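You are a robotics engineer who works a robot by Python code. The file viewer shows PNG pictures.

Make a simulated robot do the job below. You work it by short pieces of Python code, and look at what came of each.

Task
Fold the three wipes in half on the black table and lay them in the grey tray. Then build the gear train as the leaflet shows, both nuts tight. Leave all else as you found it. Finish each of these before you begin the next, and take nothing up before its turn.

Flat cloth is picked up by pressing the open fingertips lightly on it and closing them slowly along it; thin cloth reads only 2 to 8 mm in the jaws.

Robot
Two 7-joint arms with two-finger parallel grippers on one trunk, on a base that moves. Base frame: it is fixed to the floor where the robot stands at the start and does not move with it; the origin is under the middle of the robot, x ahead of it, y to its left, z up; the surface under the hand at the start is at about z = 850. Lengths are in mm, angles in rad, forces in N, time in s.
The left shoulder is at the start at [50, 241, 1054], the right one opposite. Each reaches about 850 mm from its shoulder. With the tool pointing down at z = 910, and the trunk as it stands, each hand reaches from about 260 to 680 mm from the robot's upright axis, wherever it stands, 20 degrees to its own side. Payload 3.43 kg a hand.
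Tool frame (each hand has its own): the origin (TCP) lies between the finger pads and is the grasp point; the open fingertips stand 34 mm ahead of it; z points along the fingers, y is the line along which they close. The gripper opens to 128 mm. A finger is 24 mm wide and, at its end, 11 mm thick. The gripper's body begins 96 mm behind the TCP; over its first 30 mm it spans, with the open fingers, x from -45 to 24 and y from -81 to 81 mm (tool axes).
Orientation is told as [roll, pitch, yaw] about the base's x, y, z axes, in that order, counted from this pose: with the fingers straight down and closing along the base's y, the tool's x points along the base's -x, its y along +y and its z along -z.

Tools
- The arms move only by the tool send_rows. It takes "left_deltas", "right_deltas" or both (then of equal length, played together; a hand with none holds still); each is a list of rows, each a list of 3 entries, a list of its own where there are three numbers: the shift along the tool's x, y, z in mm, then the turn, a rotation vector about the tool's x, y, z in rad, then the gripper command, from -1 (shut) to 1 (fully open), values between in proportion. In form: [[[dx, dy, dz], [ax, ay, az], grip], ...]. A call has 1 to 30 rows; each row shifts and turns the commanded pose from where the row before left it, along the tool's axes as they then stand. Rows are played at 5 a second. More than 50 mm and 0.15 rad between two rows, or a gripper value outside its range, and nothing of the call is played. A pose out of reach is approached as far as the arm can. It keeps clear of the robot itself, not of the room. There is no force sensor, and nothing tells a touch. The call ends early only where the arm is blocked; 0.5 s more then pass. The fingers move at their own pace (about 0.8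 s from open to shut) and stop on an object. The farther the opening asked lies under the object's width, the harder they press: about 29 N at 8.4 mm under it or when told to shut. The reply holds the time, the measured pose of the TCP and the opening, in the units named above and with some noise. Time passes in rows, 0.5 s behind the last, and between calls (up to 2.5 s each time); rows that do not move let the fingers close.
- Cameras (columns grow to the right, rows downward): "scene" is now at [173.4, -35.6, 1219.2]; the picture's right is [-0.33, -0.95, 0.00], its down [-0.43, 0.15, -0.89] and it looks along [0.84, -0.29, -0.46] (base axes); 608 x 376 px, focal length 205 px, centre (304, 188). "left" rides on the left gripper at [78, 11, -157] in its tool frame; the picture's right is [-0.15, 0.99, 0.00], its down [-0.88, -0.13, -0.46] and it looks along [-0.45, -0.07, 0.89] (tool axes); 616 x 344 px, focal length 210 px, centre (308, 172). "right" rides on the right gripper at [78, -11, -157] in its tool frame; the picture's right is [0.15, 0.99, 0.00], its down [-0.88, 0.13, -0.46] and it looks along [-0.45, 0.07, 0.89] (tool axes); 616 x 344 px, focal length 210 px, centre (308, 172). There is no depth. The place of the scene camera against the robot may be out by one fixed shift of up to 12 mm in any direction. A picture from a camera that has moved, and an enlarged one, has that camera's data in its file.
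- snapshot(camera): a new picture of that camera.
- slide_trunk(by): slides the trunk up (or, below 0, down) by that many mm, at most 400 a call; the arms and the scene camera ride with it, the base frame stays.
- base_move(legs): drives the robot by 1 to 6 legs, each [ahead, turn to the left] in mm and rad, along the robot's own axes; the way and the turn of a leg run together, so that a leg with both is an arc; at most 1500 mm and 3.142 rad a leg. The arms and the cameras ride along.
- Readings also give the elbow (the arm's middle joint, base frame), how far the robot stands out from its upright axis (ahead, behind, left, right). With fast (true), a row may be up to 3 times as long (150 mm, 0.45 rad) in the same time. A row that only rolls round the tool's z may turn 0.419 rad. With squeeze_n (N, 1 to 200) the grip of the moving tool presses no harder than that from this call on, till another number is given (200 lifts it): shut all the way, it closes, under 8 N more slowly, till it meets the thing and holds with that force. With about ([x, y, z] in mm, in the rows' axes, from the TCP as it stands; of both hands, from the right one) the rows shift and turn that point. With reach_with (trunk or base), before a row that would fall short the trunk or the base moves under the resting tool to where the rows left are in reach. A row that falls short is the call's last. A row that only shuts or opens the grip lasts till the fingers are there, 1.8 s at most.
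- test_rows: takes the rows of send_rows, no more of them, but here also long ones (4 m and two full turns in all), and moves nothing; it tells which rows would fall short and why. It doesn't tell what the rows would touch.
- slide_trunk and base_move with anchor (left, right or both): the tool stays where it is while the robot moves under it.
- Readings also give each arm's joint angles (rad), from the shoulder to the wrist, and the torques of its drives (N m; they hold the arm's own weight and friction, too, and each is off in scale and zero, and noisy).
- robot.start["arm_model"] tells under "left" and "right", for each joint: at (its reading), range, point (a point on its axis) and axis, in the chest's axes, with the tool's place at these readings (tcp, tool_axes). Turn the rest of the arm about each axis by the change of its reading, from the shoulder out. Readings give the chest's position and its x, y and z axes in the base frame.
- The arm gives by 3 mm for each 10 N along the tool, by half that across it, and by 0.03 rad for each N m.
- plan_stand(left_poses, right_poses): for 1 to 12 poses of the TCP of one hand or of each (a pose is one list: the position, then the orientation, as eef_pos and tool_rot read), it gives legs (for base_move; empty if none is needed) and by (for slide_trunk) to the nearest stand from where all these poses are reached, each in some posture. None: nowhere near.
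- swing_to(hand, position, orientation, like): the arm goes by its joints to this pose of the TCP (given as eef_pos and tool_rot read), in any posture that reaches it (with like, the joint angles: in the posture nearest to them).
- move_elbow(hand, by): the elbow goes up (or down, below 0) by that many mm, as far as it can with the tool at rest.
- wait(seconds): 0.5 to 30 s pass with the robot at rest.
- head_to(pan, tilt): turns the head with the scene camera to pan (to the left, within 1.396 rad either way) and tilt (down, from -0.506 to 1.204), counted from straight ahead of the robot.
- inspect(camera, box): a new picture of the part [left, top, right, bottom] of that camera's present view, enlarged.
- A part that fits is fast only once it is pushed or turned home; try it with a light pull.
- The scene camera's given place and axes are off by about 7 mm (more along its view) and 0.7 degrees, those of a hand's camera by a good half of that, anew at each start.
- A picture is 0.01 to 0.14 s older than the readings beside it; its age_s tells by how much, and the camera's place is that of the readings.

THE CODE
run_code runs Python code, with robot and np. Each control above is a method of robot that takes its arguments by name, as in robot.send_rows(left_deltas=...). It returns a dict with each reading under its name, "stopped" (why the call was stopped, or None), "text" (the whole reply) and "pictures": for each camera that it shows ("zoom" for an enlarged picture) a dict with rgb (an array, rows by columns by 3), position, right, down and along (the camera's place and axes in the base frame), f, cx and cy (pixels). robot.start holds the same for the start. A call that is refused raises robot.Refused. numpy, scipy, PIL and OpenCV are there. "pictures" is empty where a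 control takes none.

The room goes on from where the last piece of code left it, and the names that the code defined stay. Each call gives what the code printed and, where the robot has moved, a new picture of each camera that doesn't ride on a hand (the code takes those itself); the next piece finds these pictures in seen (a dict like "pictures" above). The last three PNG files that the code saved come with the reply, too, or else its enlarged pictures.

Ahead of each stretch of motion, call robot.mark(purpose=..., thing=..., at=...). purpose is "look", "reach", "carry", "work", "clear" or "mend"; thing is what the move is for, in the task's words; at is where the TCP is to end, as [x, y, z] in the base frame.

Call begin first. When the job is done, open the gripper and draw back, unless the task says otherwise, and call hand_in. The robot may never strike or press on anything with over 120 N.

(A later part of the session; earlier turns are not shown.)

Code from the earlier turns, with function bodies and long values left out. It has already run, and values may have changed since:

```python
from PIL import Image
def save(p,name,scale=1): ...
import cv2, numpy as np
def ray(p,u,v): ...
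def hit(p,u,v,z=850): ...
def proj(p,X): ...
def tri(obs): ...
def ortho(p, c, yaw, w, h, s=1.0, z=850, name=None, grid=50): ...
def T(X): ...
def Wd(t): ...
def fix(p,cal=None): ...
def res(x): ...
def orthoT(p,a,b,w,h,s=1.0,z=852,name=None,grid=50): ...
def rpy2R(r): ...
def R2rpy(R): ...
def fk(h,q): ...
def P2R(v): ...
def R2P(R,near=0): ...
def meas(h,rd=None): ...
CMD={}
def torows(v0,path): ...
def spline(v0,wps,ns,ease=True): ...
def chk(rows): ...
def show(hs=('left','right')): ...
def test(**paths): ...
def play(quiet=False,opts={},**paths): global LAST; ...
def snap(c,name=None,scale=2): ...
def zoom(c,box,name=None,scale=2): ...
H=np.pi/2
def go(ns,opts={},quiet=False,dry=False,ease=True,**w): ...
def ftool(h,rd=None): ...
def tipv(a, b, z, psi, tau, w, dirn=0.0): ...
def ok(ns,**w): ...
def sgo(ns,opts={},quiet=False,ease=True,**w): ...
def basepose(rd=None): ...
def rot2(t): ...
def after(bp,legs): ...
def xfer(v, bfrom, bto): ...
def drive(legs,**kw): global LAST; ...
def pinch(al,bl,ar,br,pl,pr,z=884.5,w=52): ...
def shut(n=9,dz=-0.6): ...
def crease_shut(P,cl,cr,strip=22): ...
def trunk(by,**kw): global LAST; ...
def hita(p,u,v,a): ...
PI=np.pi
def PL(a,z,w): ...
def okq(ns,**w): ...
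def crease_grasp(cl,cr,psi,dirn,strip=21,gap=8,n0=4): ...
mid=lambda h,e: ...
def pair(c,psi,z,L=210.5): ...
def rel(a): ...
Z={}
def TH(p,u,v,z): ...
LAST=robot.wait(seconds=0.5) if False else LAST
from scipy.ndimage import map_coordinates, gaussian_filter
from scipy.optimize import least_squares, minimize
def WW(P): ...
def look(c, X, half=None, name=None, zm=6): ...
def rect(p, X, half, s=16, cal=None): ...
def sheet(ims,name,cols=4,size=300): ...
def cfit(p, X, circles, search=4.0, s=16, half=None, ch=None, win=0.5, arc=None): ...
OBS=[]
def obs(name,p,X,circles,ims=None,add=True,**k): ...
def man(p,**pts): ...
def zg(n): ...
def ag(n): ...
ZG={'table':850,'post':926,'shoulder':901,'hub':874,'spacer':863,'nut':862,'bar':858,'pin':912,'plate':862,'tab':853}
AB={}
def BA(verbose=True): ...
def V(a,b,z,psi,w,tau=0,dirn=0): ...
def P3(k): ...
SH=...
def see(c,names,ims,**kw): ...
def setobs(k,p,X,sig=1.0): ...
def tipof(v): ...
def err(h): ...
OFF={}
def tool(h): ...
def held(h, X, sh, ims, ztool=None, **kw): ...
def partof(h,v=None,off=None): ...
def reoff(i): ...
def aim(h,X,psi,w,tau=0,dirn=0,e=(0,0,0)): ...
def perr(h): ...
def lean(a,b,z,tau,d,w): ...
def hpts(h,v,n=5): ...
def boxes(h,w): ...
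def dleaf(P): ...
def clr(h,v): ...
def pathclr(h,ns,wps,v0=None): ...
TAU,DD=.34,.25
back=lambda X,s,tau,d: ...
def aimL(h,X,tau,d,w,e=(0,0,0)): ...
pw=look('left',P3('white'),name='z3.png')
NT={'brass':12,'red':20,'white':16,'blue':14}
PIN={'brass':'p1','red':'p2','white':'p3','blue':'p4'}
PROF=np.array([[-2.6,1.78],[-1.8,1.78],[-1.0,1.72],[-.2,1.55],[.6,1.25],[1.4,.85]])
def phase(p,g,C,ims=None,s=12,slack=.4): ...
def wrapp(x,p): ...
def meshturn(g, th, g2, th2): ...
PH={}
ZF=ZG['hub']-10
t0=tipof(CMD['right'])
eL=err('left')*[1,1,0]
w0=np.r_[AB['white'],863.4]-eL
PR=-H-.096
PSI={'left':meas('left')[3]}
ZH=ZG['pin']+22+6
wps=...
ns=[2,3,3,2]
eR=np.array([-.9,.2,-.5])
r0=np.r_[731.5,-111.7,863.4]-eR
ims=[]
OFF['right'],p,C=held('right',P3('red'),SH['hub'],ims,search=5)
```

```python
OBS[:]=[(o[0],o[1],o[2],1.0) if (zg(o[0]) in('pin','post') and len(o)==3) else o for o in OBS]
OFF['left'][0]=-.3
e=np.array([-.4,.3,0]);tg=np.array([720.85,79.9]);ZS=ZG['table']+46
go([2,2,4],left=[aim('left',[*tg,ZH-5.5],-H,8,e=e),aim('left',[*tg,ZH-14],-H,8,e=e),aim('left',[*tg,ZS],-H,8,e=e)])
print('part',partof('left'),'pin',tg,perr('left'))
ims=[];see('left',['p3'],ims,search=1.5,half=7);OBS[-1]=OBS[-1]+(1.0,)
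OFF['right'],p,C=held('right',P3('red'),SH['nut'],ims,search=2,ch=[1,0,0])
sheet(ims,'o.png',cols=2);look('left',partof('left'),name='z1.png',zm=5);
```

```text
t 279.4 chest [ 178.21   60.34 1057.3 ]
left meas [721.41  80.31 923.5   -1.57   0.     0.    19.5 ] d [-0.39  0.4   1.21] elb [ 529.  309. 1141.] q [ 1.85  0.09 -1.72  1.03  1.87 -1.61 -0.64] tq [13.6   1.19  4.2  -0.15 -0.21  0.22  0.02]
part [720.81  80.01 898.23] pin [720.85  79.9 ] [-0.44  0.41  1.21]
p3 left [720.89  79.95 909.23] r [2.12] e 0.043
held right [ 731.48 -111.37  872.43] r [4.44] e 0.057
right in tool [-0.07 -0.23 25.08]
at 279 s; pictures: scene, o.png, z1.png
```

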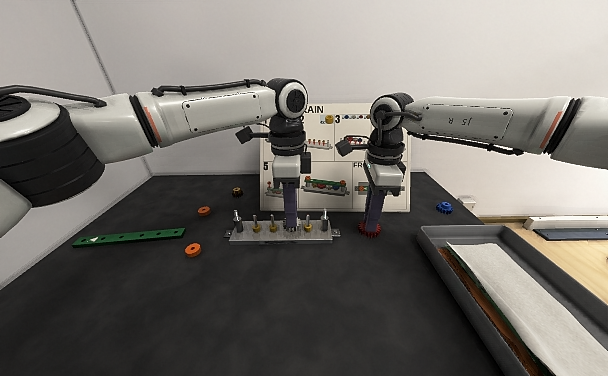

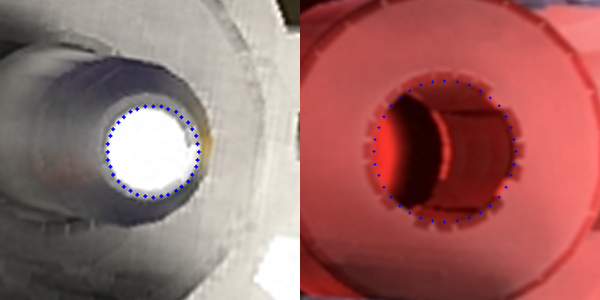

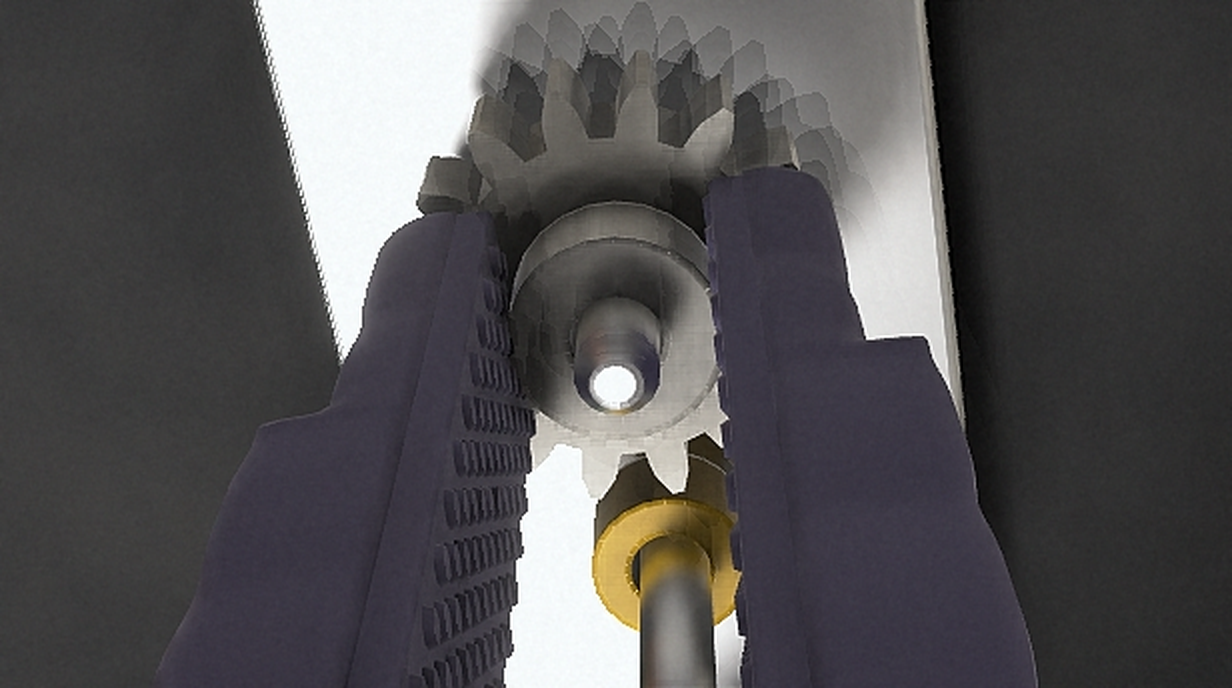

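```python
t0=tipof(CMD['left']);B=AB['brass']
thw=PH['white']+meas('left')[3]-PSI['left'];tr_=meshturn('red',PH['red'],'white',thw);thr=PH['red']+tr_
tb=meshturn('brass',PH['brass'],'red',thr);print('red turn',tr_,'brass turn',tb,'options',[round(tb+k*2*PI/12,3) for k in (2,3,4)])
for tau in (.3,.34):
  for d in (-.2,-.1,0,.1):
    wps=[V(t0[0],t0[1]+2,925,-H,31),V(745,200,942,-1.95,32),lean(830,270,925,.25,.3,33),lean(*back([*B,866.5],26,tau,d),tau,d,33),lean(*B,866.5,tau,d,33)];ns=[3,4,5,3,2]
    print(tau,d,pathclr('left',ns,wps),okq(ns,left=wps)[1][:200])
```

```text
red turn 0.100032084708679 brass turn -0.2248998120179803 options [np.float64(0.822), np.float64(1.346), np.float64(1.869)]
0.3 -0.2 ((28.6, array([ 25.,  81., -96.])), 16.666666666666668) every row is in reach
0.3 -0.1 ((21.3, array([ 25.,  81., -96.])), 16.666666666666668) every row is in reach
0.3 0 ((14.4, array([ 25.,  81., -96.])), 16.666666666666668) every row is in reach
0.3 0.1 ((8.4, array([ 25.,  81., -96.])), 16.666666666666668) every row is in reach
0.34 -0.2 ((32.8, array([ 25.,  81., -96.])), 16.666666666666668) every row is in reach
0.34 -0.1 ((25.3, array([ 25.,  81., -96.])), 16.666666666666668) every row is in reach
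0.34 0 ((18.0, array([ 25.,  81., -96.])), 16.666666666666668) every row is in reach
0.34 0.1 ((11.1, array([ 25.,  81., -96.])), 16.666666666666668) every row is in reach
at 279 s; pictures: scene
```

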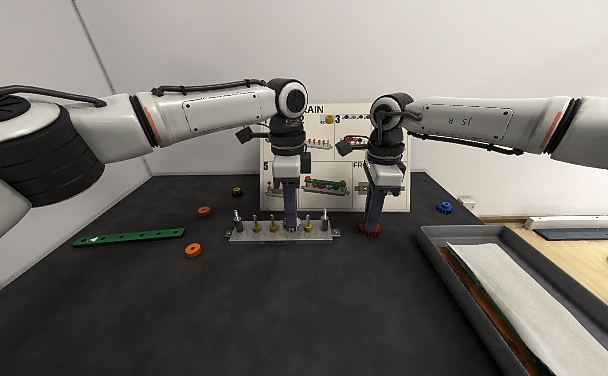

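```python
TB,DB=.34,-.05
robot.mark(purpose='clear',thing='white gear on the third pin',at=Wd([t0[0],t0[1],940]).tolist())
go([3],left=[V(t0[0],t0[1],t0[2]+2,-H,31)],ease=False,quiet=True)
PR2=PSI['right']+tr_-0.008
lw=[V(t0[0],t0[1]+3,925,-H,31),V(745,200,942,-1.95,32),lean(830,275,925,.25,.3,33),lean(*back([*B,866.5],26,TB,DB),TB,DB,33)]
rw=[aim('right',[731,-110,895],PR,8),aim('right',[727,-60,950],PR+.04,8),aim('right',[721.5,85,950],PR2,8),aim('right',[*AB['p2'],ZH],PR2,8,e=[-1.2,.1,0])]
robot.mark(purpose='carry',thing='red gear onto the second pin',at=Wd([*AB['p2'],962]).tolist())
sgo([3,4,5,3],left=lw,right=rw)
print('part',partof('right'),'pin',AB['p2'],perr('right'))
ims=[]
held('right',partof('right'),SH['nut'],ims,ztool=OFF['right'][2],search=2,ch=[1,0,0])
see('right',['L_top','p1'],ims,search=1.5,half=7)
see('left',['brass'],ims,search=3)
PH['brass']=phase(Z['l'+str(LAST['time_s'])+'brass'],'brass',[*AB['brass'],ZF],ims)
ZFS=ZS-10
pz=look('right',[*AB['p3'],ZFS],name='z1.png',zm=4);phase(pz,'white',[*AB['p3'],ZFS],ims)
pz=look('scene',[*AB['p3'],ZFS],name='z2.png');phase(pz,'white',[*AB['p3'],ZFS],ims)
X=partof('right');pz=look('right',X-[0,0,10],zm=4);phase(pz,'red',X-[0,0,10],ims)
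sheet(ims,'o.png',cols=4)
```

```text
t 284.7 chest [ 178.28   60.41 1057.  ]
left meas [879.69 267.51 922.9   -3.19  -0.01  -0.34  33.  ] d [-0.19  0.65 -0.17] elb [ 524.  383. 1113.] q [ 1.76  0.33 -1.68  0.78  1.6  -1.36 -2.73] tq [17.22 -0.69  4.39  0.46 -0.17  0.43  0.02]
right meas [720.23 126.29 961.8   -1.57   0.     0.    19.9 ] d [-1.72  0.27 -0.51] elb [ 506.  -79. 1151.] q [ 1.91 -0.27 -1.77  0.56 -1.15  1.7  -0.75] tq [13.7   3.88  2.97 -2.13  0.19 -0.2   0.04]
part [719.95 126.32 936.72] pin [720.52 126.05] [-1.77  0.37 -0.51]
held right [719.84 126.33 936.72] r [4.42] e 0.062
right in tool [-0.09 -0.34 25.08]
L_top right [719.7  208.37 924.49] r [2.95] e 0.016
p1 right [719.68 167.43 909.23] r [2.42] e 0.059
brass left [899.82 265.92 872.43] r [10.48  4.45] e 0.024
brass phase 0.405 shift [-0.03  0.08] score 19.59
white phase 0.116 shift [ 0.41 -0.79] score 5.13
white phase 0.136 shift [ 1.25 -0.26] score 13.9
red phase 0.055 shift [-0.06  0.26] score 7.33
at 285 s; pictures: scene, z1.png, z2.png, o.png
```

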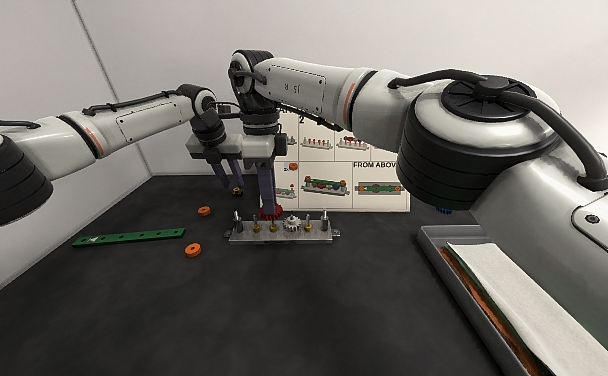

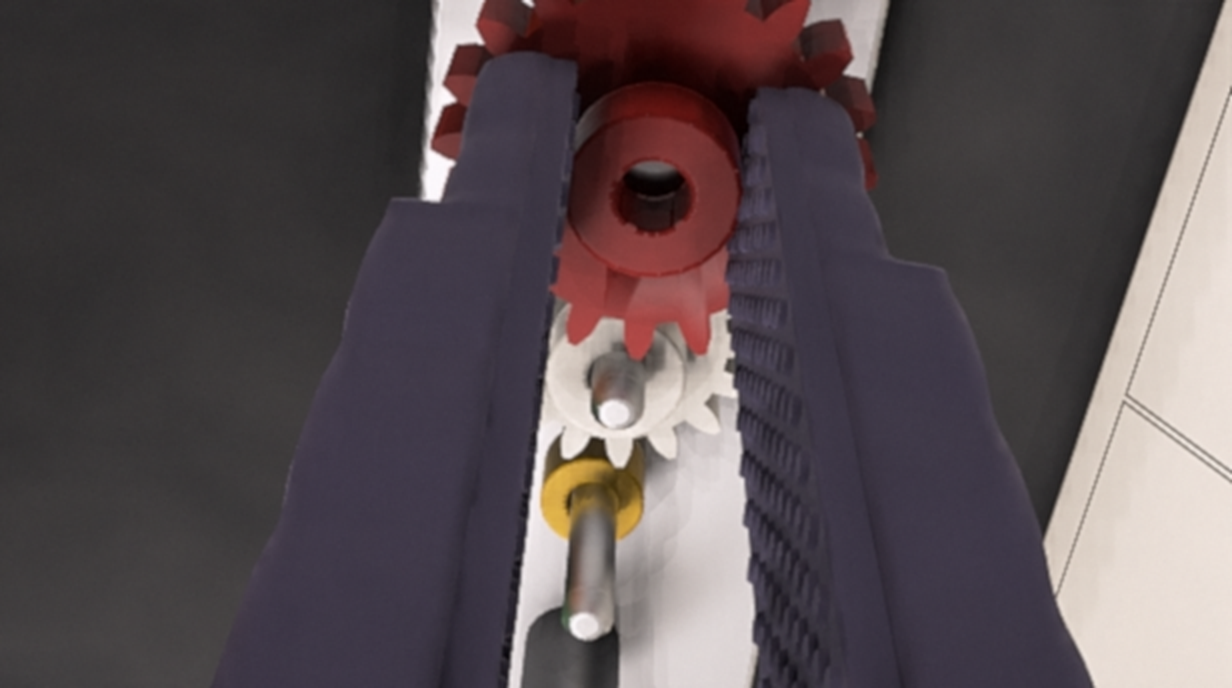

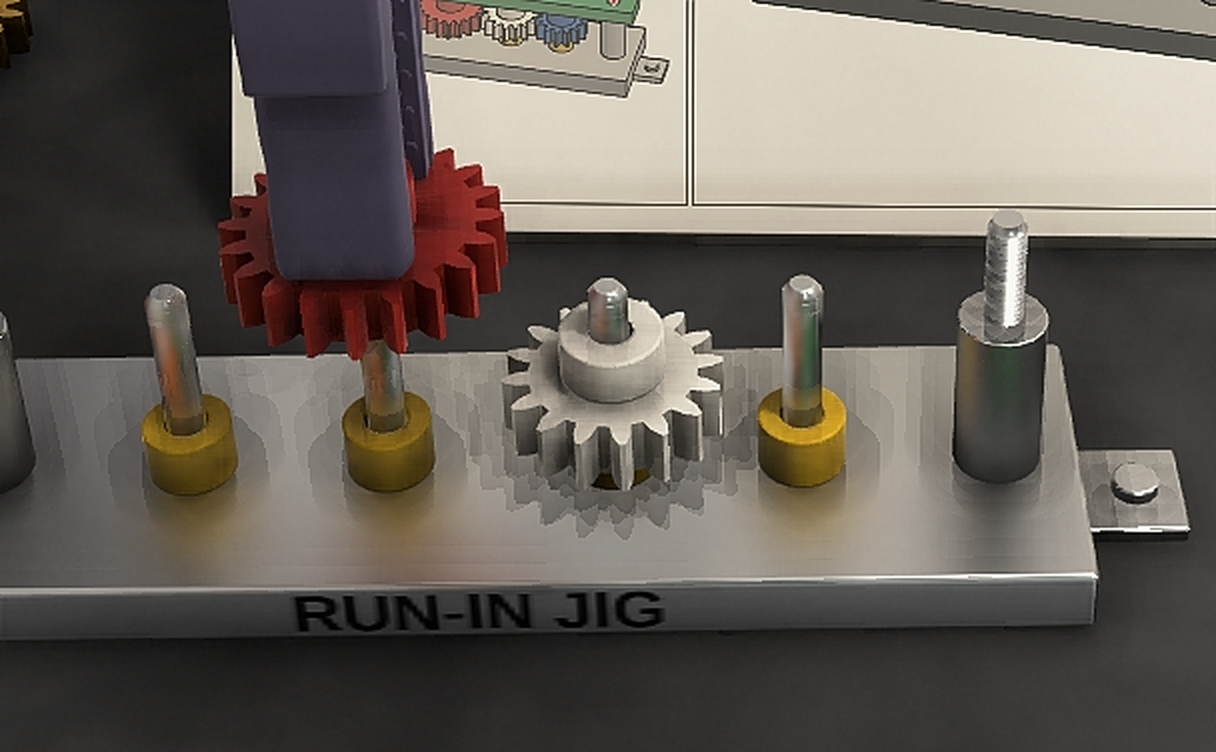

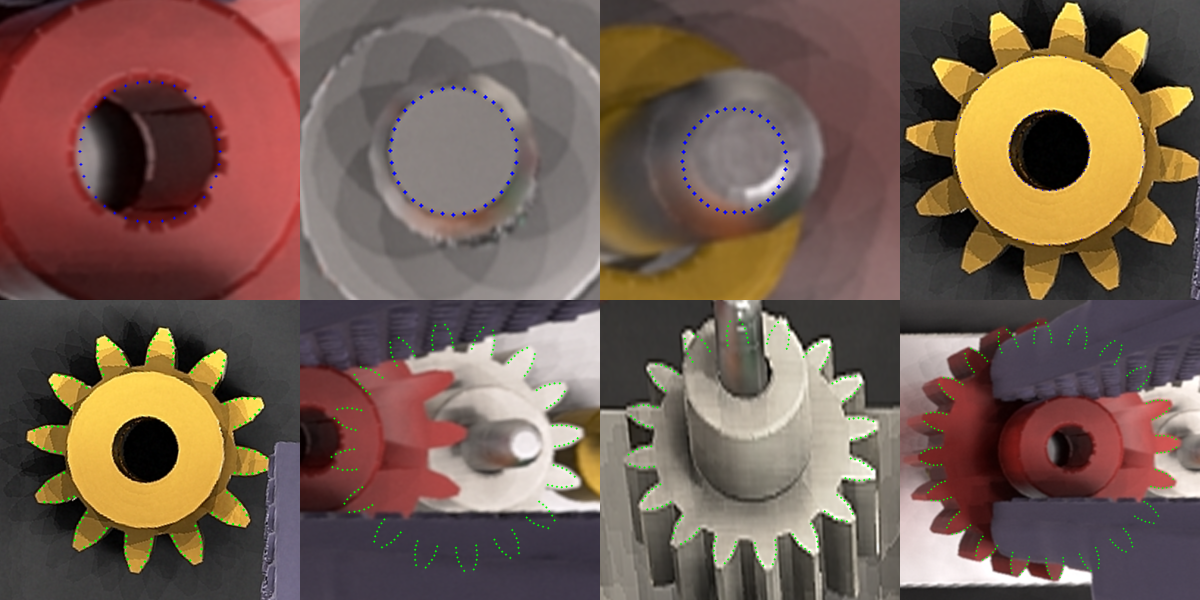

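```python
OBS[:]=[o for o in OBS if not(o[1]['t']==LAST['time_s'] and o[0]=='p1')]
print(meshturn('red',.055,'white',.136))
ZS=ZG['table']+46.6;ZFS=ZS-10
e=np.array([-1.7,.4,0]);tg=np.array([720.55,125.9]);PR3=PR2+.008
eL=err('left');print(eL);g=np.r_[np.array([899.82,265.92])+2*np.array([np.cos(DB),np.sin(DB)]),866.0]-eL*[1,1,.5]
go([2,2,2,3],right=[aim('right',[*tg,ZH-5.5],PR3,8,e=e),aim('right',[*tg,ZH-14],PR3,8,e=e),aim('right',[*tg,ZS+13],PR3,8,e=e),aim('right',[*tg,ZS-.3],PR3,8,e=e)],
   left=[lean(*back(g,10,TB,DB),TB,DB,32),lean(*back(g,.4,TB,DB),TB,DB,29),lean(*back(g,.1,TB,DB),TB,DB,19),lean(*g,TB,DB,8)])
print('part',partof('right'),'pin',tg,perr('right'),tipof(meas('left')))
ims=[]
OFF['left'],p,C=held('left',P3('brass'),SH['nut'],ims,search=5)
PH['brass']=phase(p,'brass',[C[0],C[1],ZF],ims);PSI['left']=meas('left')[3]
sheet(ims,'o.png',cols=2,size=400);look('right',[721,105,ZFS],name='z1.png',zm=5);look('scene',[721,105,ZFS],name='z2.png');
```

```text
0.010829771785908698
[-0.18  0.71 -0.17]
t 286.9 chest [ 178.13   60.27 1057.1 ]
right meas [721.43 126.06 923.3   -1.56   0.     0.01  19.9 ] d [-1.05  0.48  0.91] elb [ 513.  -88. 1135.] q [ 1.85 -0.24 -1.78  0.63 -1.18  1.63 -0.73] tq [12.22  2.9   2.82 -1.81  0.1  -0.23 -0.02]
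left meas [890.56 266.05 898.4   -3.19  -0.02  -0.34  19.7 ] d [-0.12  0.37  0.26] elb [ 530.  368. 1098.] q [ 1.71  0.29 -1.67  0.69  1.58 -1.32 -2.78] tq [17.84  0.05  3.86  0.31 -0.32  0.44 -0.01]
part [720.92 126.06 898.23] pin [720.55 125.9 ] [-1.33  0.56  0.92] [901.78 265.48 866.31]
held left [900.36 265.09 872.43] r [4.46] e 0.013
left in tool [ 0.7   0.46 27.77]
brass phase 0.397 shift [0.07 0.06] score 9.15
at 287 s; pictures: scene, o.png, z1.png, z2.png
```

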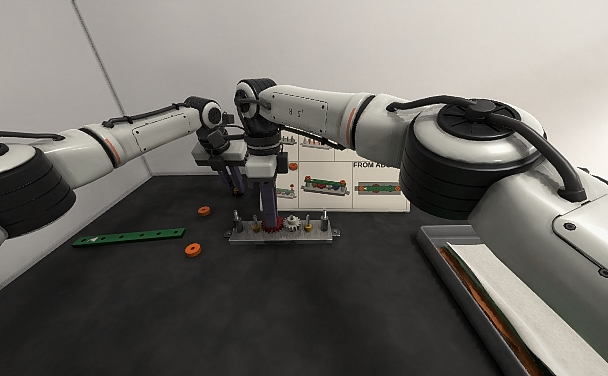

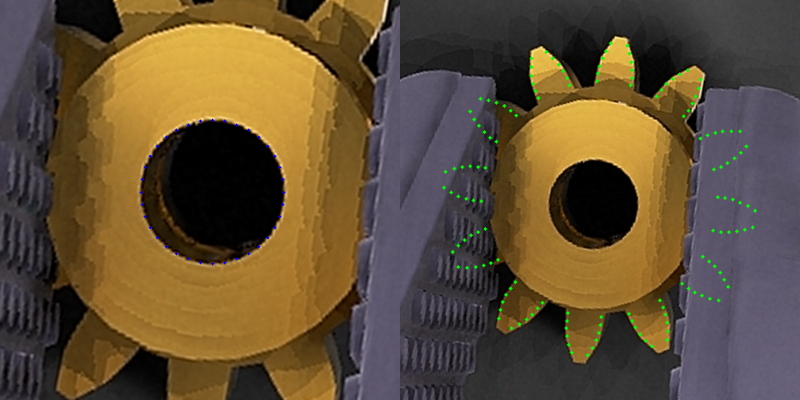

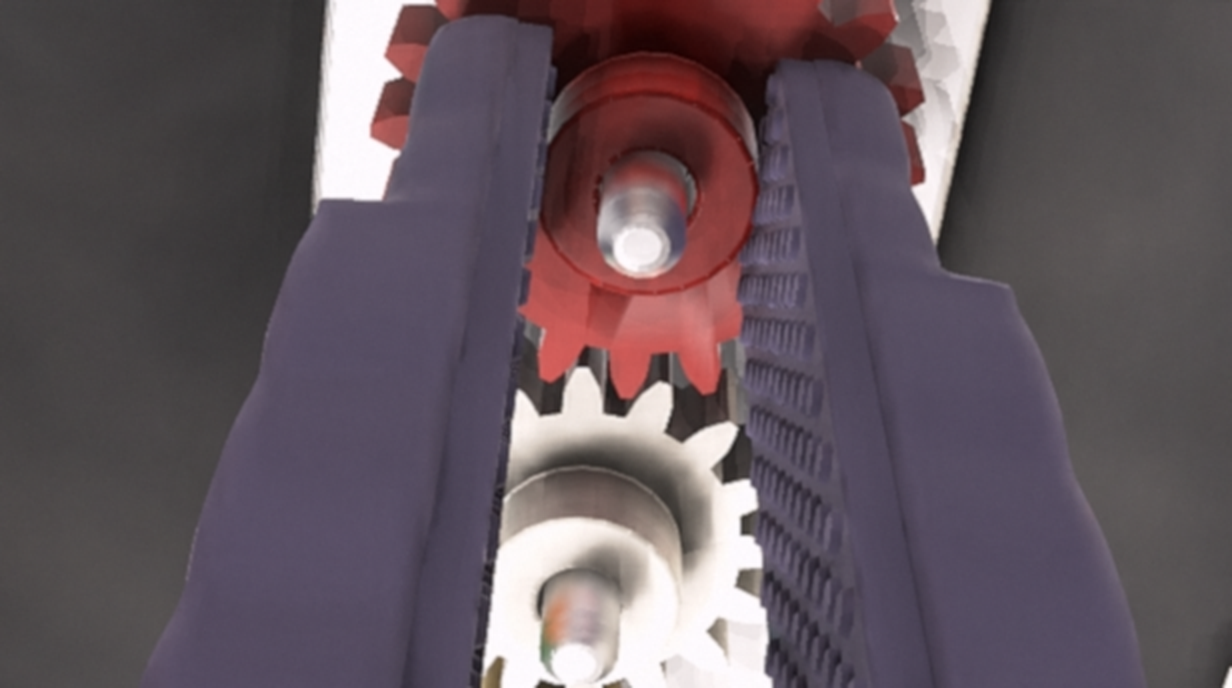

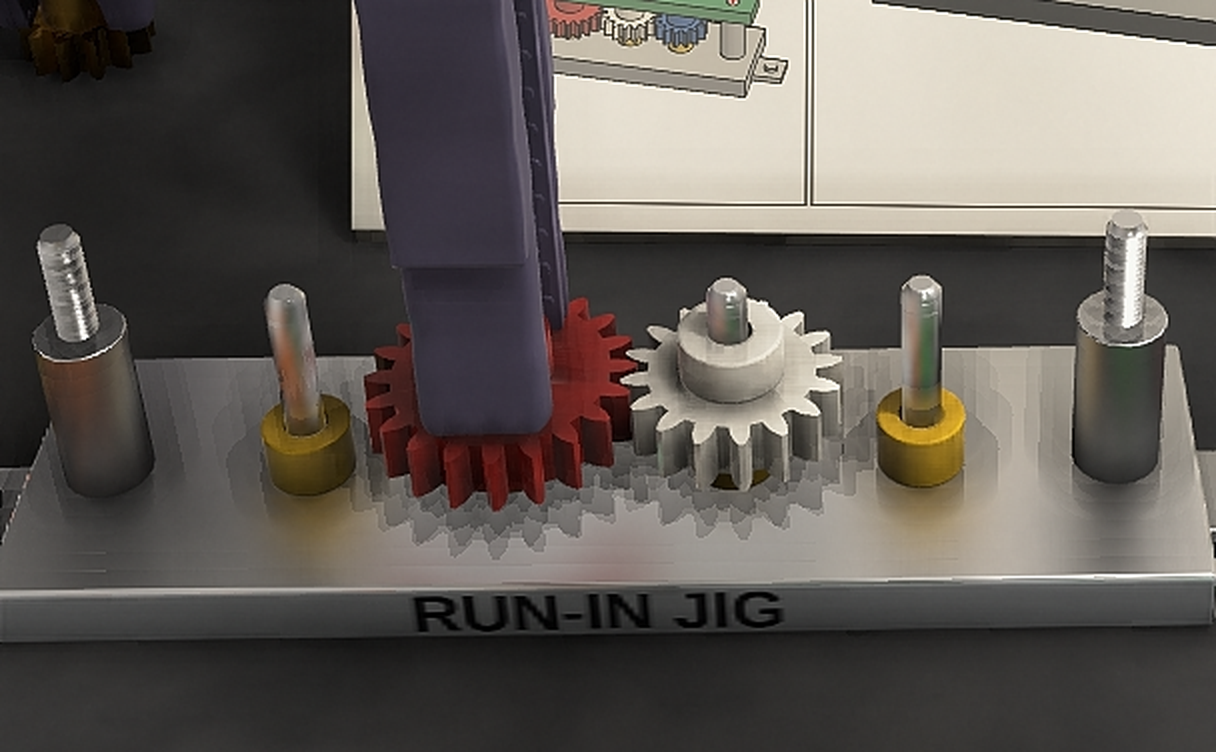

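```python
ims=[];PH['blue']=phase(Z['B_s_blue'],'blue',[*AB['blue'],ZF],ims,slack=1)
tbl=meshturn('blue',PH['blue'],'white',.136);opts_=[H-(tbl+k*2*PI/14) for k in range(1,5)];print(tbl,opts_)
DU=min(opts_,key=lambda d:abs(d-.4));TU=.16
tb=meshturn('brass',PH['brass'],'red',.063);DB2=min([DB+tb+k*2*PI/12 for k in range(6)],key=lambda d:abs(d-1.4));print('brass place d',DB2,'blue pick d',DU)
t0=tipof(CMD['right']);U=AB['blue']
rw=[V(t0[0],t0[1]-3,926,-H,31),V(726,0,941,-1.75,32),lean(765,-215,932,.09,.85,33),lean(*back([*U,864.6],26,TU,DU),TU,DU,33)]
X0=partof('left',CMD['left'])
lw=[aimL('left',back(X0,25,TB,DB),TB,DB,8),aimL('left',[835,255,930],TB,.35,8),aimL('left',[755,182,946],TB,DB2-.15,8),aimL('left',[*AB['p1'],ZH+1],TB,DB2,8)]
ns=[3,4,5,4];print(pathclr('right',ns,rw),pathclr('left',ns,lw))
assert ok(ns,left=lw,right=rw)
robot.mark(purpose='clear',thing='red gear on the second pin',at=Wd([t0[0],t0[1],940]).tolist())
go([3],right=[V(t0[0],t0[1],t0[2]+2,PR3,31)],ease=False,quiet=True)
robot.mark(purpose='carry',thing='brass gear onto the first pin',at=Wd([718,157,962]).tolist())
go(ns,left=lw,right=rw)
print('part',partof('left'),'pin',AB['p1'],perr('left'))
held('left',partof('left'),SH['nut'],ims,ztool=OFF['left'][2],search=2)
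see('left',['L_top','p2'],ims,search=1.5,half=7)
see('right',['blue'],ims,search=4)
X=partof('left');pz=look('left',X-[0,0,10],name='z1.png',zm=4);thb=phase(pz,'brass',X-[0,0,10],ims)
pz=look('left',[*AB['p2'],ZFS],zm=4);thr=phase(pz,'red',[*AB['p2'],ZFS],ims)
pz=look('scene',[721,105,ZFS],name='z2.png');thr2=phase(pz,'red',[*AB['p2'],ZFS],ims)
sheet(ims,'o.png',cols=4);print(meshturn('brass',thb,'red',thr),meshturn('brass',thb,'red',thr2))
```

```text
blue phase 0.029 shift [-0.06  0.16] score 9.12
-0.16506723718318725 [np.float64(1.2870646134652564), np.float64(0.8382656629524287), np.float64(0.38946671243960096), np.float64(-0.05933223807322663)]
brass place d 1.3029317233599 blue pick d 0.38946671243960096
((44.4, array([10., 28., 34.])), 12.333333333333334) ((20.6, array([ 25.,  81., -96.])), 0.0)
t 292.2 chest [ 178.35   60.33 1057.8 ]
left meas [716.75 157.68 964.    -1.84   0.33  -0.09  19.7 ] d [-0.36  0.43 -0.18] elb [ 518.  323. 1170.] q [ 1.96  0.14 -1.77  1.16  1.72 -1.82 -0.89] tq [14.87  0.62  5.07 -1.55 -0.43 -0.27 -0.06]
right meas [ 802.58 -347.63  921.5    -2.75    0.07   -0.14   33.  ] d [ 0.42  0.9  -2.33] elb [ 470. -361. 1130.] q [ 1.89  0.68 -1.93  0.77 -1.23  1.49 -0.34] tq [14.07 -1.02  4.04 -1.45  0.13 -0.47  0.05]
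part [719.72 167.13 938.04] pin [720.18 166.7 ] [-0.46  0.43 -0.19]
held left [719.61 167.71 938.04] r [4.32] e 0.03
left in tool [ 1.26  0.22 27.77]
L_top left [719.66 208.75 924.49] r [2.95] e 0.014
p2 left [719.11 127.56 909.23] r [2.2] e 0.076
blue right [ 810.86 -344.78  872.43] r [10.4   4.42] e 0.022
brass phase 0.241 shift [-0.02  0.01] score 4.45
red phase 0.057 shift [0.22 0.32] score 6.89
red phase 0.064 shift [1.01 0.33] score 10.49
-0.05226882418577438 -0.06407198380894226
at 292 s; pictures: scene, z1.png, z2.png, o.png
```

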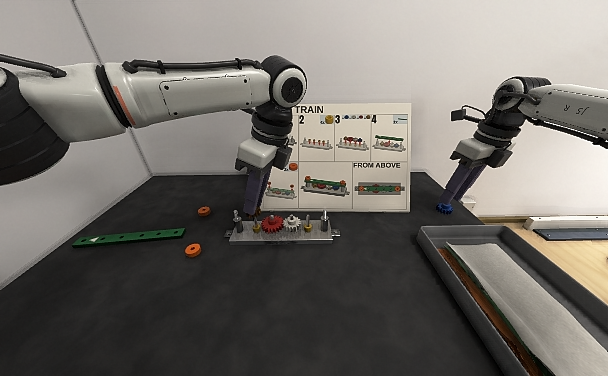

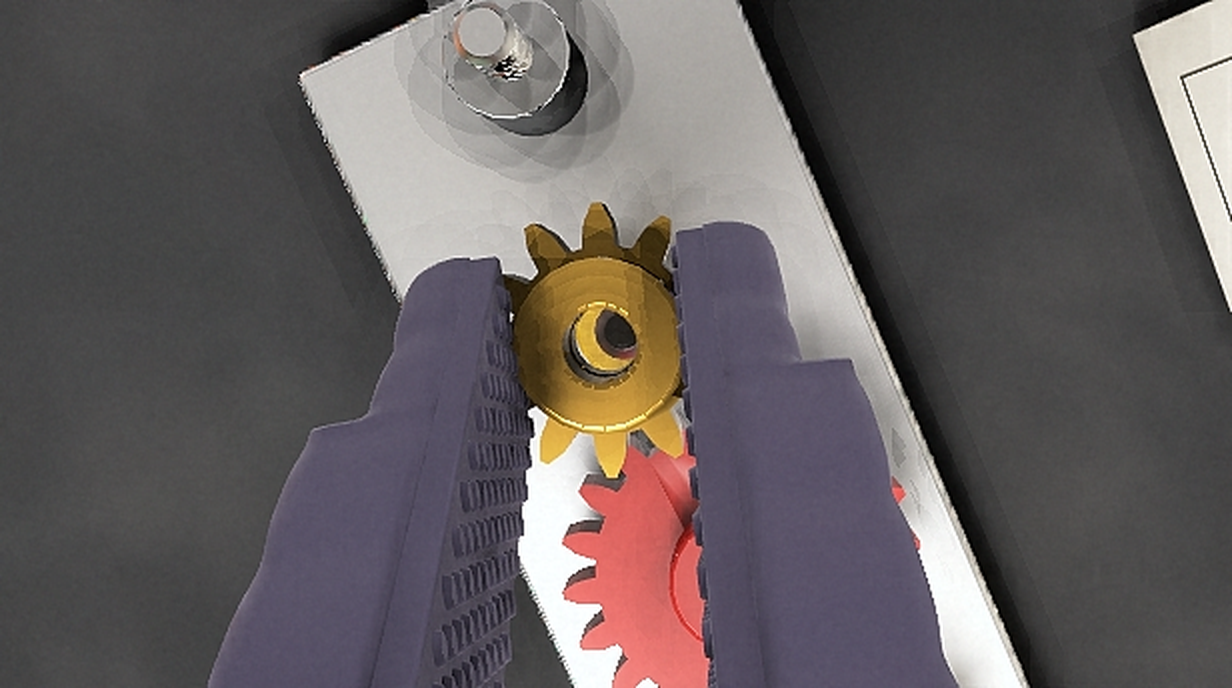

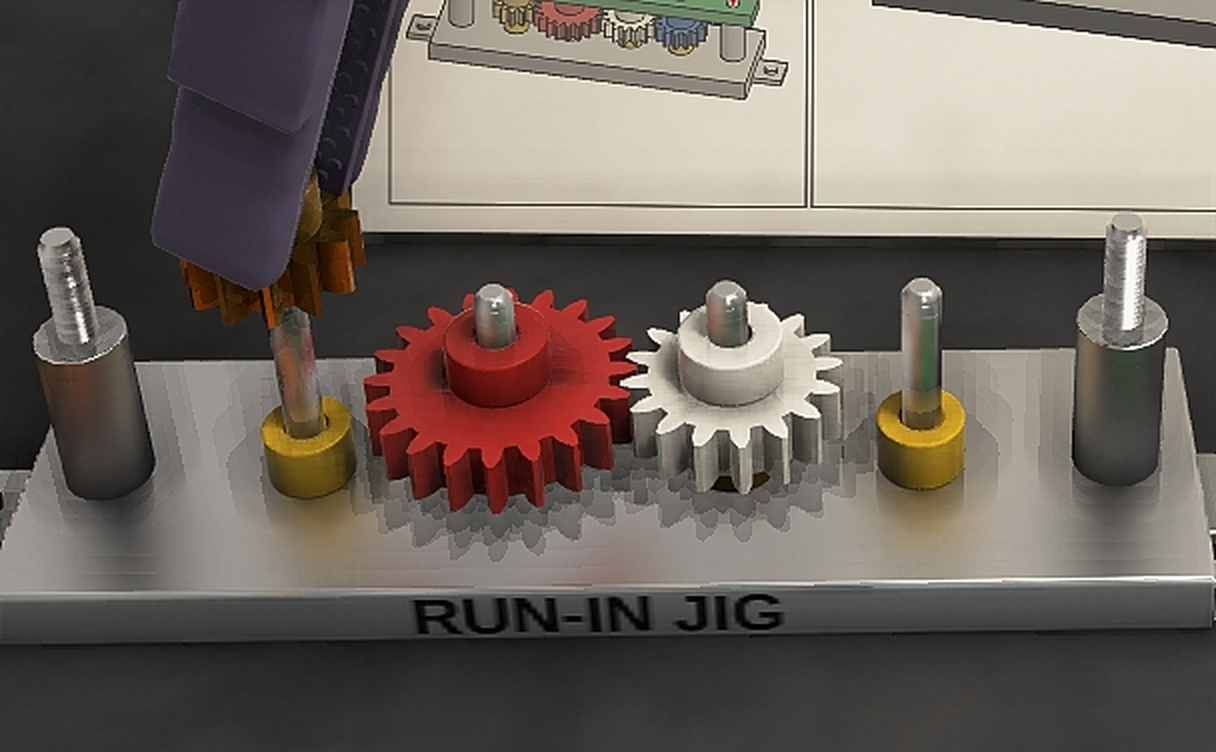

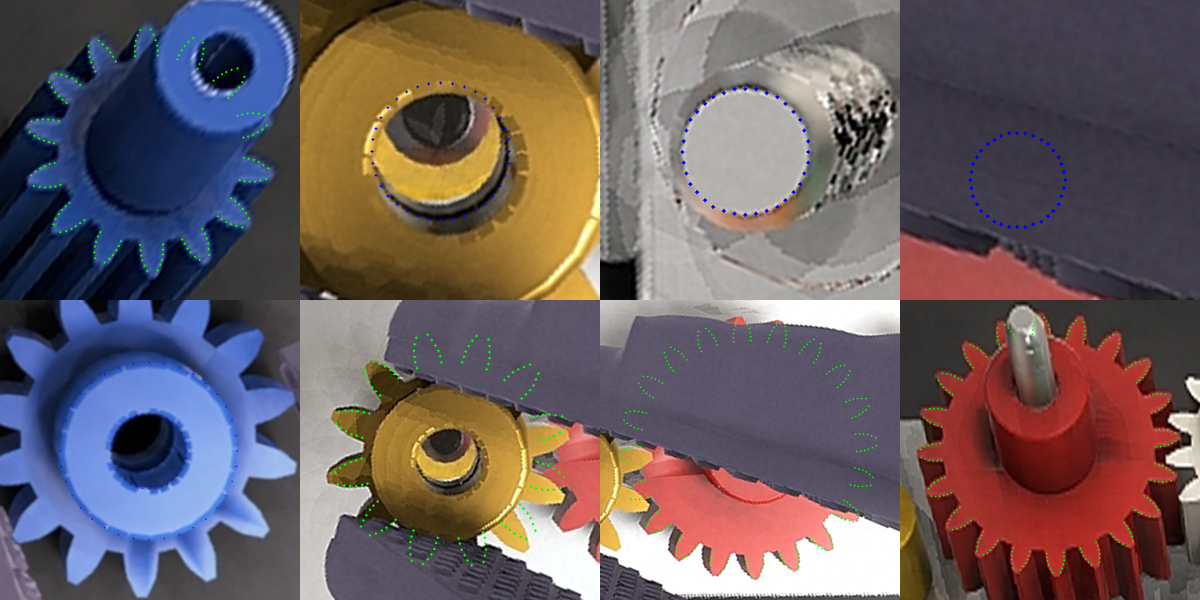

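```python
OBS[:]=[o for o in OBS if not(o[1]['t']==LAST['time_s'] and o[0]=='p2')]
OBS[:]=[(o[0],o[1],o[2],1.0) if (zg(o[0]) in('pin','post') and len(o)==3) else o for o in OBS]
X=partof('left');pn=look('left',X)
def camcrop(q,uv0,half=22,s=14):
    g=(np.arange(2*half*s)-half*s)/s;U,Vv=np.meshgrid(uv0[0]+g,uv0[1]+g)
    return cv2.remap(np.asarray(q['rgb']).astype(np.uint8),(U*q['f']/210.1+q['cx']-.5).astype(np.float32),(Vv*q['f']/210.1+q['cy']-.5).astype(np.float32),cv2.INTER_CUBIC)
u0=(proj(fix(pn),WW(X))-[pn['cx'],pn['cy']])*210.1/pn['f']
a_,b_=camcrop(p,u0),camcrop(pn,u0)
for im in (a_,b_):
    for k in range(0,616,56): cv2.line(im,(k,0),(k,615),(0,255,255),1) if k==308 else None
    cv2.line(im,(308,0),(308,615),(0,255,255),1);cv2.line(im,(0,308),(615,308),(0,255,255),1)
Image.fromarray(np.hstack([a_,b_])).save('o.png')
```

```text
at 292 s; pictures: o.png
```

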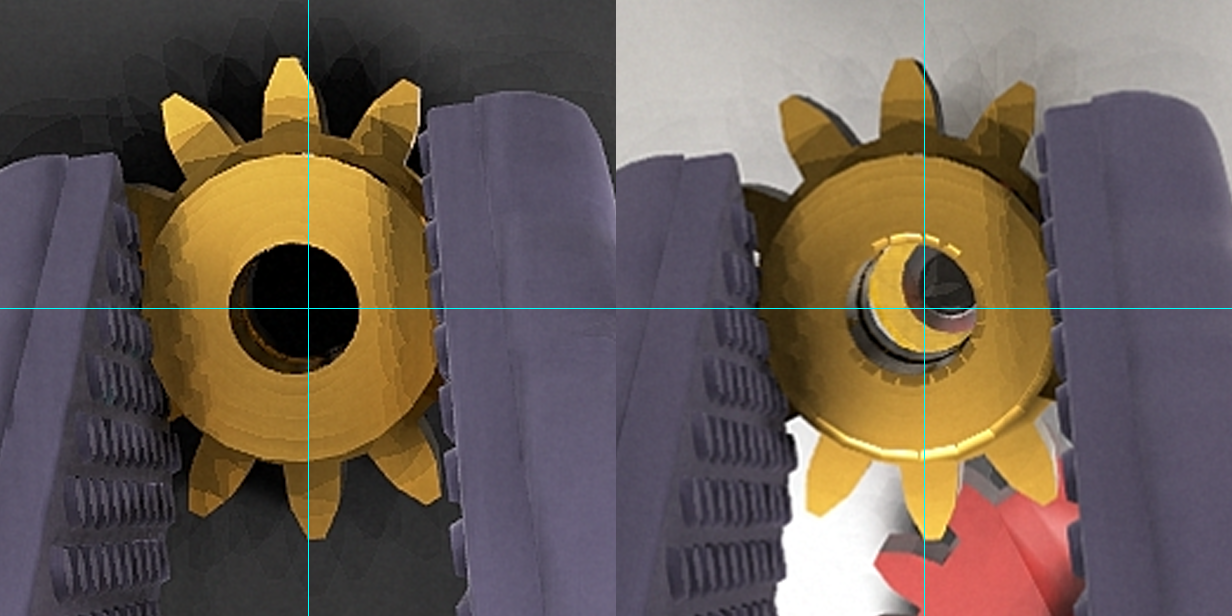

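```python
for i in range(4):
    r=robot.snapshot(camera='left');q=r['pictures']['left']
    if 'left_eef_pos' in r:
        Rt=rpy2R(r['left_tool_rot']);print(T(r['left_eef_pos']).round(2),np.round(r['left_tool_rot'],4),(Rt.T@(np.array(q['position'])-r['left_eef_pos'])).round(2),T(q['position']).round(2),np.round(q['along'],4))
    else: print(r.keys(),T(q['position']))
print(tool('left')[0],T(tool('left')[0]))
def camframe(q):
    f=fix(q);return np.array(f['position']),np.stack([f['right'],f['down'],f['along']],1)
def tocam(q,X): o,R=camframe(q);return R.T@(WW(X)-o)
def fromcam(q,c): o,R=camframe(q);return T(o+R@c)
OFFC={'left':tocam(p,C)}
print('part by camera',fromcam(pn,OFFC['left']),'by readings',partof('left'))
```

```text
dict_keys(['stopped', 'text', 'taken', 'pictures']) [ 733.59  174.36 1138.6 ]
dict_keys(['stopped', 'text', 'taken', 'pictures']) [ 733.59  174.36 1138.6 ]
dict_keys(['stopped', 'text', 'taken', 'pictures']) [ 733.59  174.36 1138.6 ]
dict_keys(['stopped', 'text', 'taken', 'pictures']) [ 733.59  174.36 1138.6 ]
[ 625.1 -384.5  964. ] [716.75 157.68 964.  ]
part by camera [718.78 167.47 937.87] by readings [719.72 167.13 938.04]
at 292 s; pictures: none, as the robot has not moved
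```

```python
def partc(h): return fromcam(snap(h),OFFC[h])
def cerr(h): return partc(h)-partof(h,CMD[h])
e=cerr('left');print(e);e=np.array([e[0]+.2,e[1],0]);tg=np.array([720.1,166.9])
ims=[];PH['blue']=phase(Z['r'+str(LAST['time_s'])+'blue'],'blue',[810.86,-344.78,ZF],ims)
eR=err('right');print(eR);g=np.r_[np.array([810.86,-344.78])+.8*np.array([np.cos(DU),np.sin(DU)]),864.6]-eR*[.7,1,.95]
go([2,2,2,3],left=[aimL('left',[*tg,z],TB,DB2,8,e=e) for z in (ZH-5.5,ZH-14,ZS+13,ZS-.3)],
   right=[lean(*back(g,10,TU,DU),TU,DU,32),lean(*back(g,.4,TU,DU),TU,DU,29),lean(*back(g,.1,TU,DU),TU,DU,19),lean(*g,TU,DU,8)])
print('part',partc('left'),'pin',tg,cerr('left'),tipof(meas('right')))
OFF['right'],p,C=held('right',np.r_[810.86,-344.78,ZG['hub']],SH['nut'],ims,search=5);OFFC['right']=tocam(p,C)
PH['blue']=phase(p,'blue',[C[0],C[1],ZF],ims);PSI['right']=meas('right')[3]
sheet(ims,'o.png',cols=3,size=400);look('left',[720,155,ZFS],name='z1.png',zm=5);look('scene',[721,125,ZFS],name='z2.png');
```

```text
[-1.4   0.77 -0.37]
blue phase 0.025 shift [0.01 0.04] score 16.83
[ 0.13  1.08 -2.36]
t 294.2 chest [ 178.21   60.34 1057.8 ]
left meas [718.36 157.16 924.3   -1.84   0.33  -0.09  19.7 ] d [0.13 0.47 1.04] elb [ 525.  326. 1150.] q [ 1.89  0.15 -1.78  1.2   1.67 -1.77 -0.84] tq [14.67  1.19  4.96 -0.5  -0.42 -0.1   0.02]
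right meas [ 807.12 -347.    898.4    -2.75    0.06   -0.14   19.9 ] d [ 0.62  0.61 -2.01] elb [ 474. -360. 1119.] q [ 1.84  0.67 -1.93  0.76 -1.23  1.45 -0.34] tq [13.69 -1.32  3.89 -1.72  0.24 -0.39 -0.01]
part [720.75 166.97 898.14] pin [720.1 166.9] [-0.56  0.84  0.83] [ 811.8  -344.86  864.79]
held right [ 810.72 -344.88  872.43] r [4.47] e 0.035
right in tool [ 0.17 -0.43 26.31]
blue phase 0.023 shift [-0.12 -0.07] score 6.88
at 294 s; pictures: scene, o.png, z1.png, z2.png
```

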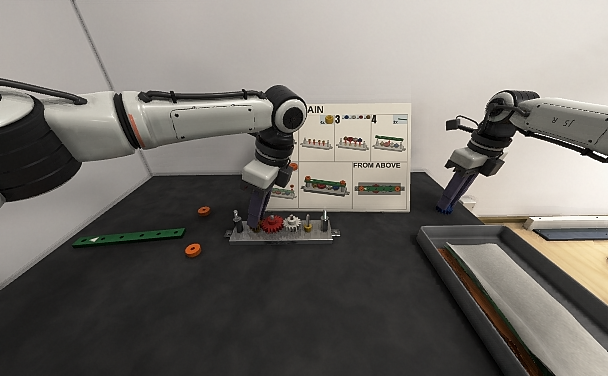

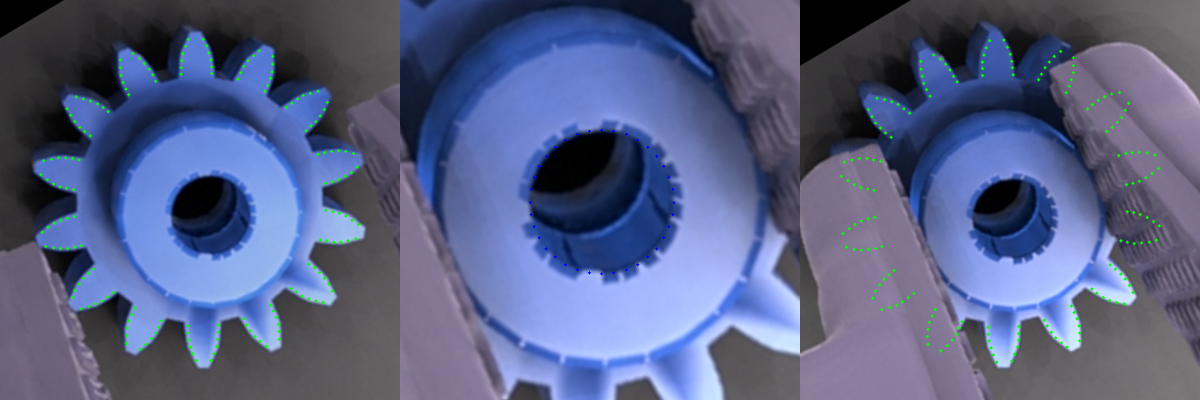

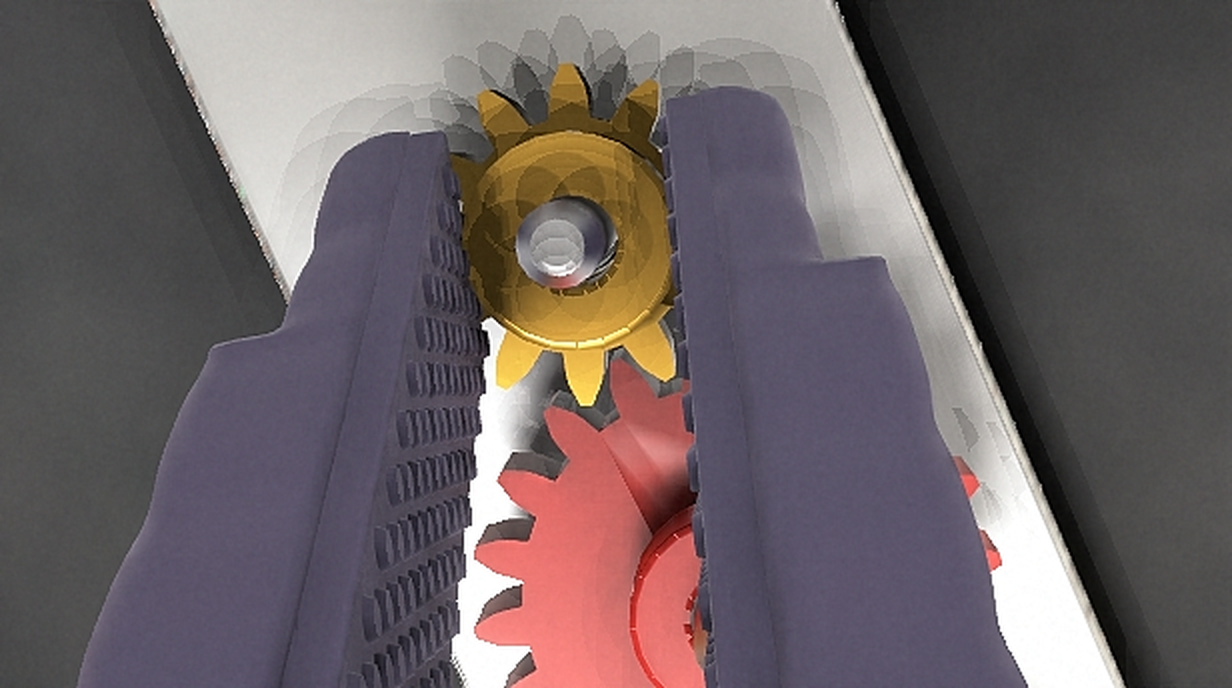

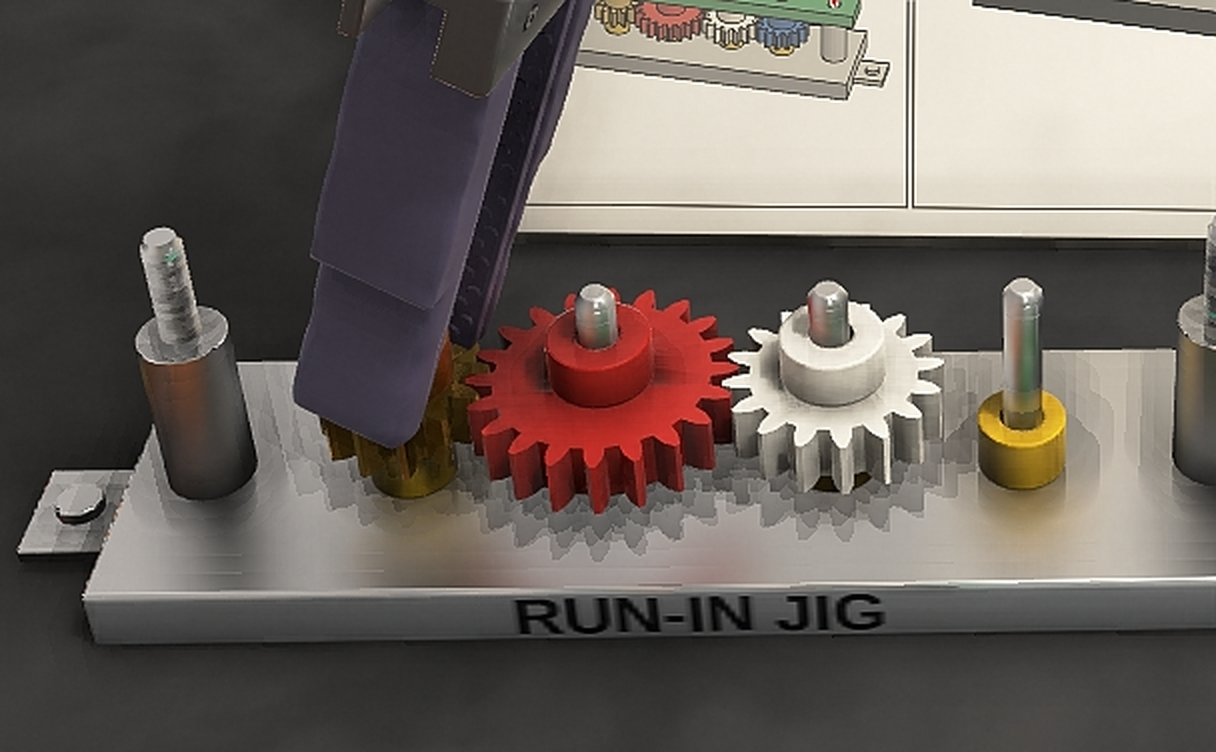

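```python
tbl=meshturn('blue',PH['blue'],'white',.136);DU2=min([DU+tbl+k*2*PI/14 for k in range(6)],key=lambda d:abs(d-H));print(DU2)
BC=(AB['h1']+AB['h6'])/2;dv=AB['h1']-AB['h6'];PB=np.arctan2(dv[1],dv[0])-PI;print(BC,PB)
t0=tipof(CMD['left'])
lw=[lean(t0[0]-2,t0[1]-8,930,.28,DB2+.05,33),lean(716,255,942,.1,1.5,36),V(708,410,918,PB-.03,38),V(*BC,884,PB,38)]
X0=partof('right',CMD['right'])
rw=[aimL('right',back(X0,30,TU,DU),TU,DU,8),aimL('right',[762,-190,948],TU,.95,8),aimL('right',[724,12,957],TU,DU2-.06,8),aimL('right',[*AB['p4'],ZH+1],TU,DU2,8,e=[-1.2,.2,0])]
ns=[3,4,5,3];print(pathclr('right',ns,rw),pathclr('left',ns,lw))
pp=spline(CMD['right'],rw,[3*n for n in ns]);print(min((np.linalg.norm(partof('right',v)[:2]-AB['R']) if partof('right',v)[2]-22<928 else 999) for v in pp))
assert ok(ns,left=lw,right=rw)
robot.mark(purpose='clear',thing='brass gear on the first pin',at=Wd([t0[0],t0[1]-10,940]).tolist())
go([3],left=[lean(*back(t0,2,TB,DB2),TB,DB2,31)],ease=False,quiet=True)
robot.mark(purpose='carry',thing='blue gear onto the last pin',at=Wd([721,37,962]).tolist())
go(ns,left=lw,right=rw)
X=partc('right');print('part',X,'pin',AB['p4'],cerr('right'))
ims=[]
held('right',X,SH['nut'],ims,ztool=OFF['right'][2],search=2)
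see('right',['p3','p2'],ims,search=1.5,half=7)
pz=look('right',X-[0,0,10],name='z1.png',zm=4);thb=phase(pz,'blue',X-[0,0,10],ims)
pz=look('right',[*AB['p3'],ZFS],zm=4);thw=phase(pz,'white',[*AB['p3'],ZFS],ims)
see('left',['h2','h3','h4','h5'],ims,search=2)
sheet(ims,'o.png',cols=5);print(meshturn('blue',thb,'white',thw));look('scene',[721,105,ZFS],name='z2.png',zm=5);
```

```text
1.5762416148106
[705.66 468.87] -1.4457666561878955
((48.2, array([10., 16., 34.])), 5.333333333333333) ((87.7, array([10., 16., 34.])), 0.0)
27.517456183263235
t 299.5 chest [ 178.28   60.26 1056.  ]
left meas [704.98 469.27 918.4   -1.44  -0.     0.01  38.  ] d [-0.68  0.4   0.4 ] elb [ 417.  542. 1112.] q [ 1.88  0.95 -1.74  1.27  1.72 -1.71 -1.13] tq [13.25 -3.53  5.67  0.67 -0.18  0.03  0.02]
right meas [722.14  37.08 963.5   -1.56   0.16   0.01  19.9 ] d [-0.82 -0.21 -0.68] elb [ 517. -217. 1164.] q [ 1.94  0.18 -1.74  1.07 -1.1   1.53 -0.7 ] tq [13.69  2.2   5.14 -2.11  0.34 -0.28  0.02]
part [722.13  41.9  937.44] pin [721.31  41.84] [-0.38  0.26 -0.8 ]
held right [722.04  42.11 937.44] r [4.87] e 0.058
right in tool [ 0.85  0.03 26.31]
p3 right [720.9   80.07 909.23] r [2.19] e 0.075
p2 right [720.73 126.14 909.23] r [2.59] e 0.042
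blue phase 0.307 shift [-0.01  0.22] score 6.21
white phase 0.139 shift [0.04 0.02] score 15.08
h2 left [697.91 530.16 860.3 ] r [4.74] e 0.018
h3 left [703.01 489.7  860.3 ] r [4.74] e 0.018
h4 left [708.75 444.3  860.3 ] r [4.73] e 0.022
h5 left [713.55 406.32 860.3 ] r [4.73] e 0.019
0.0017905147716945687
at 300 s; pictures: scene, z1.png, o.png, z2.png
```

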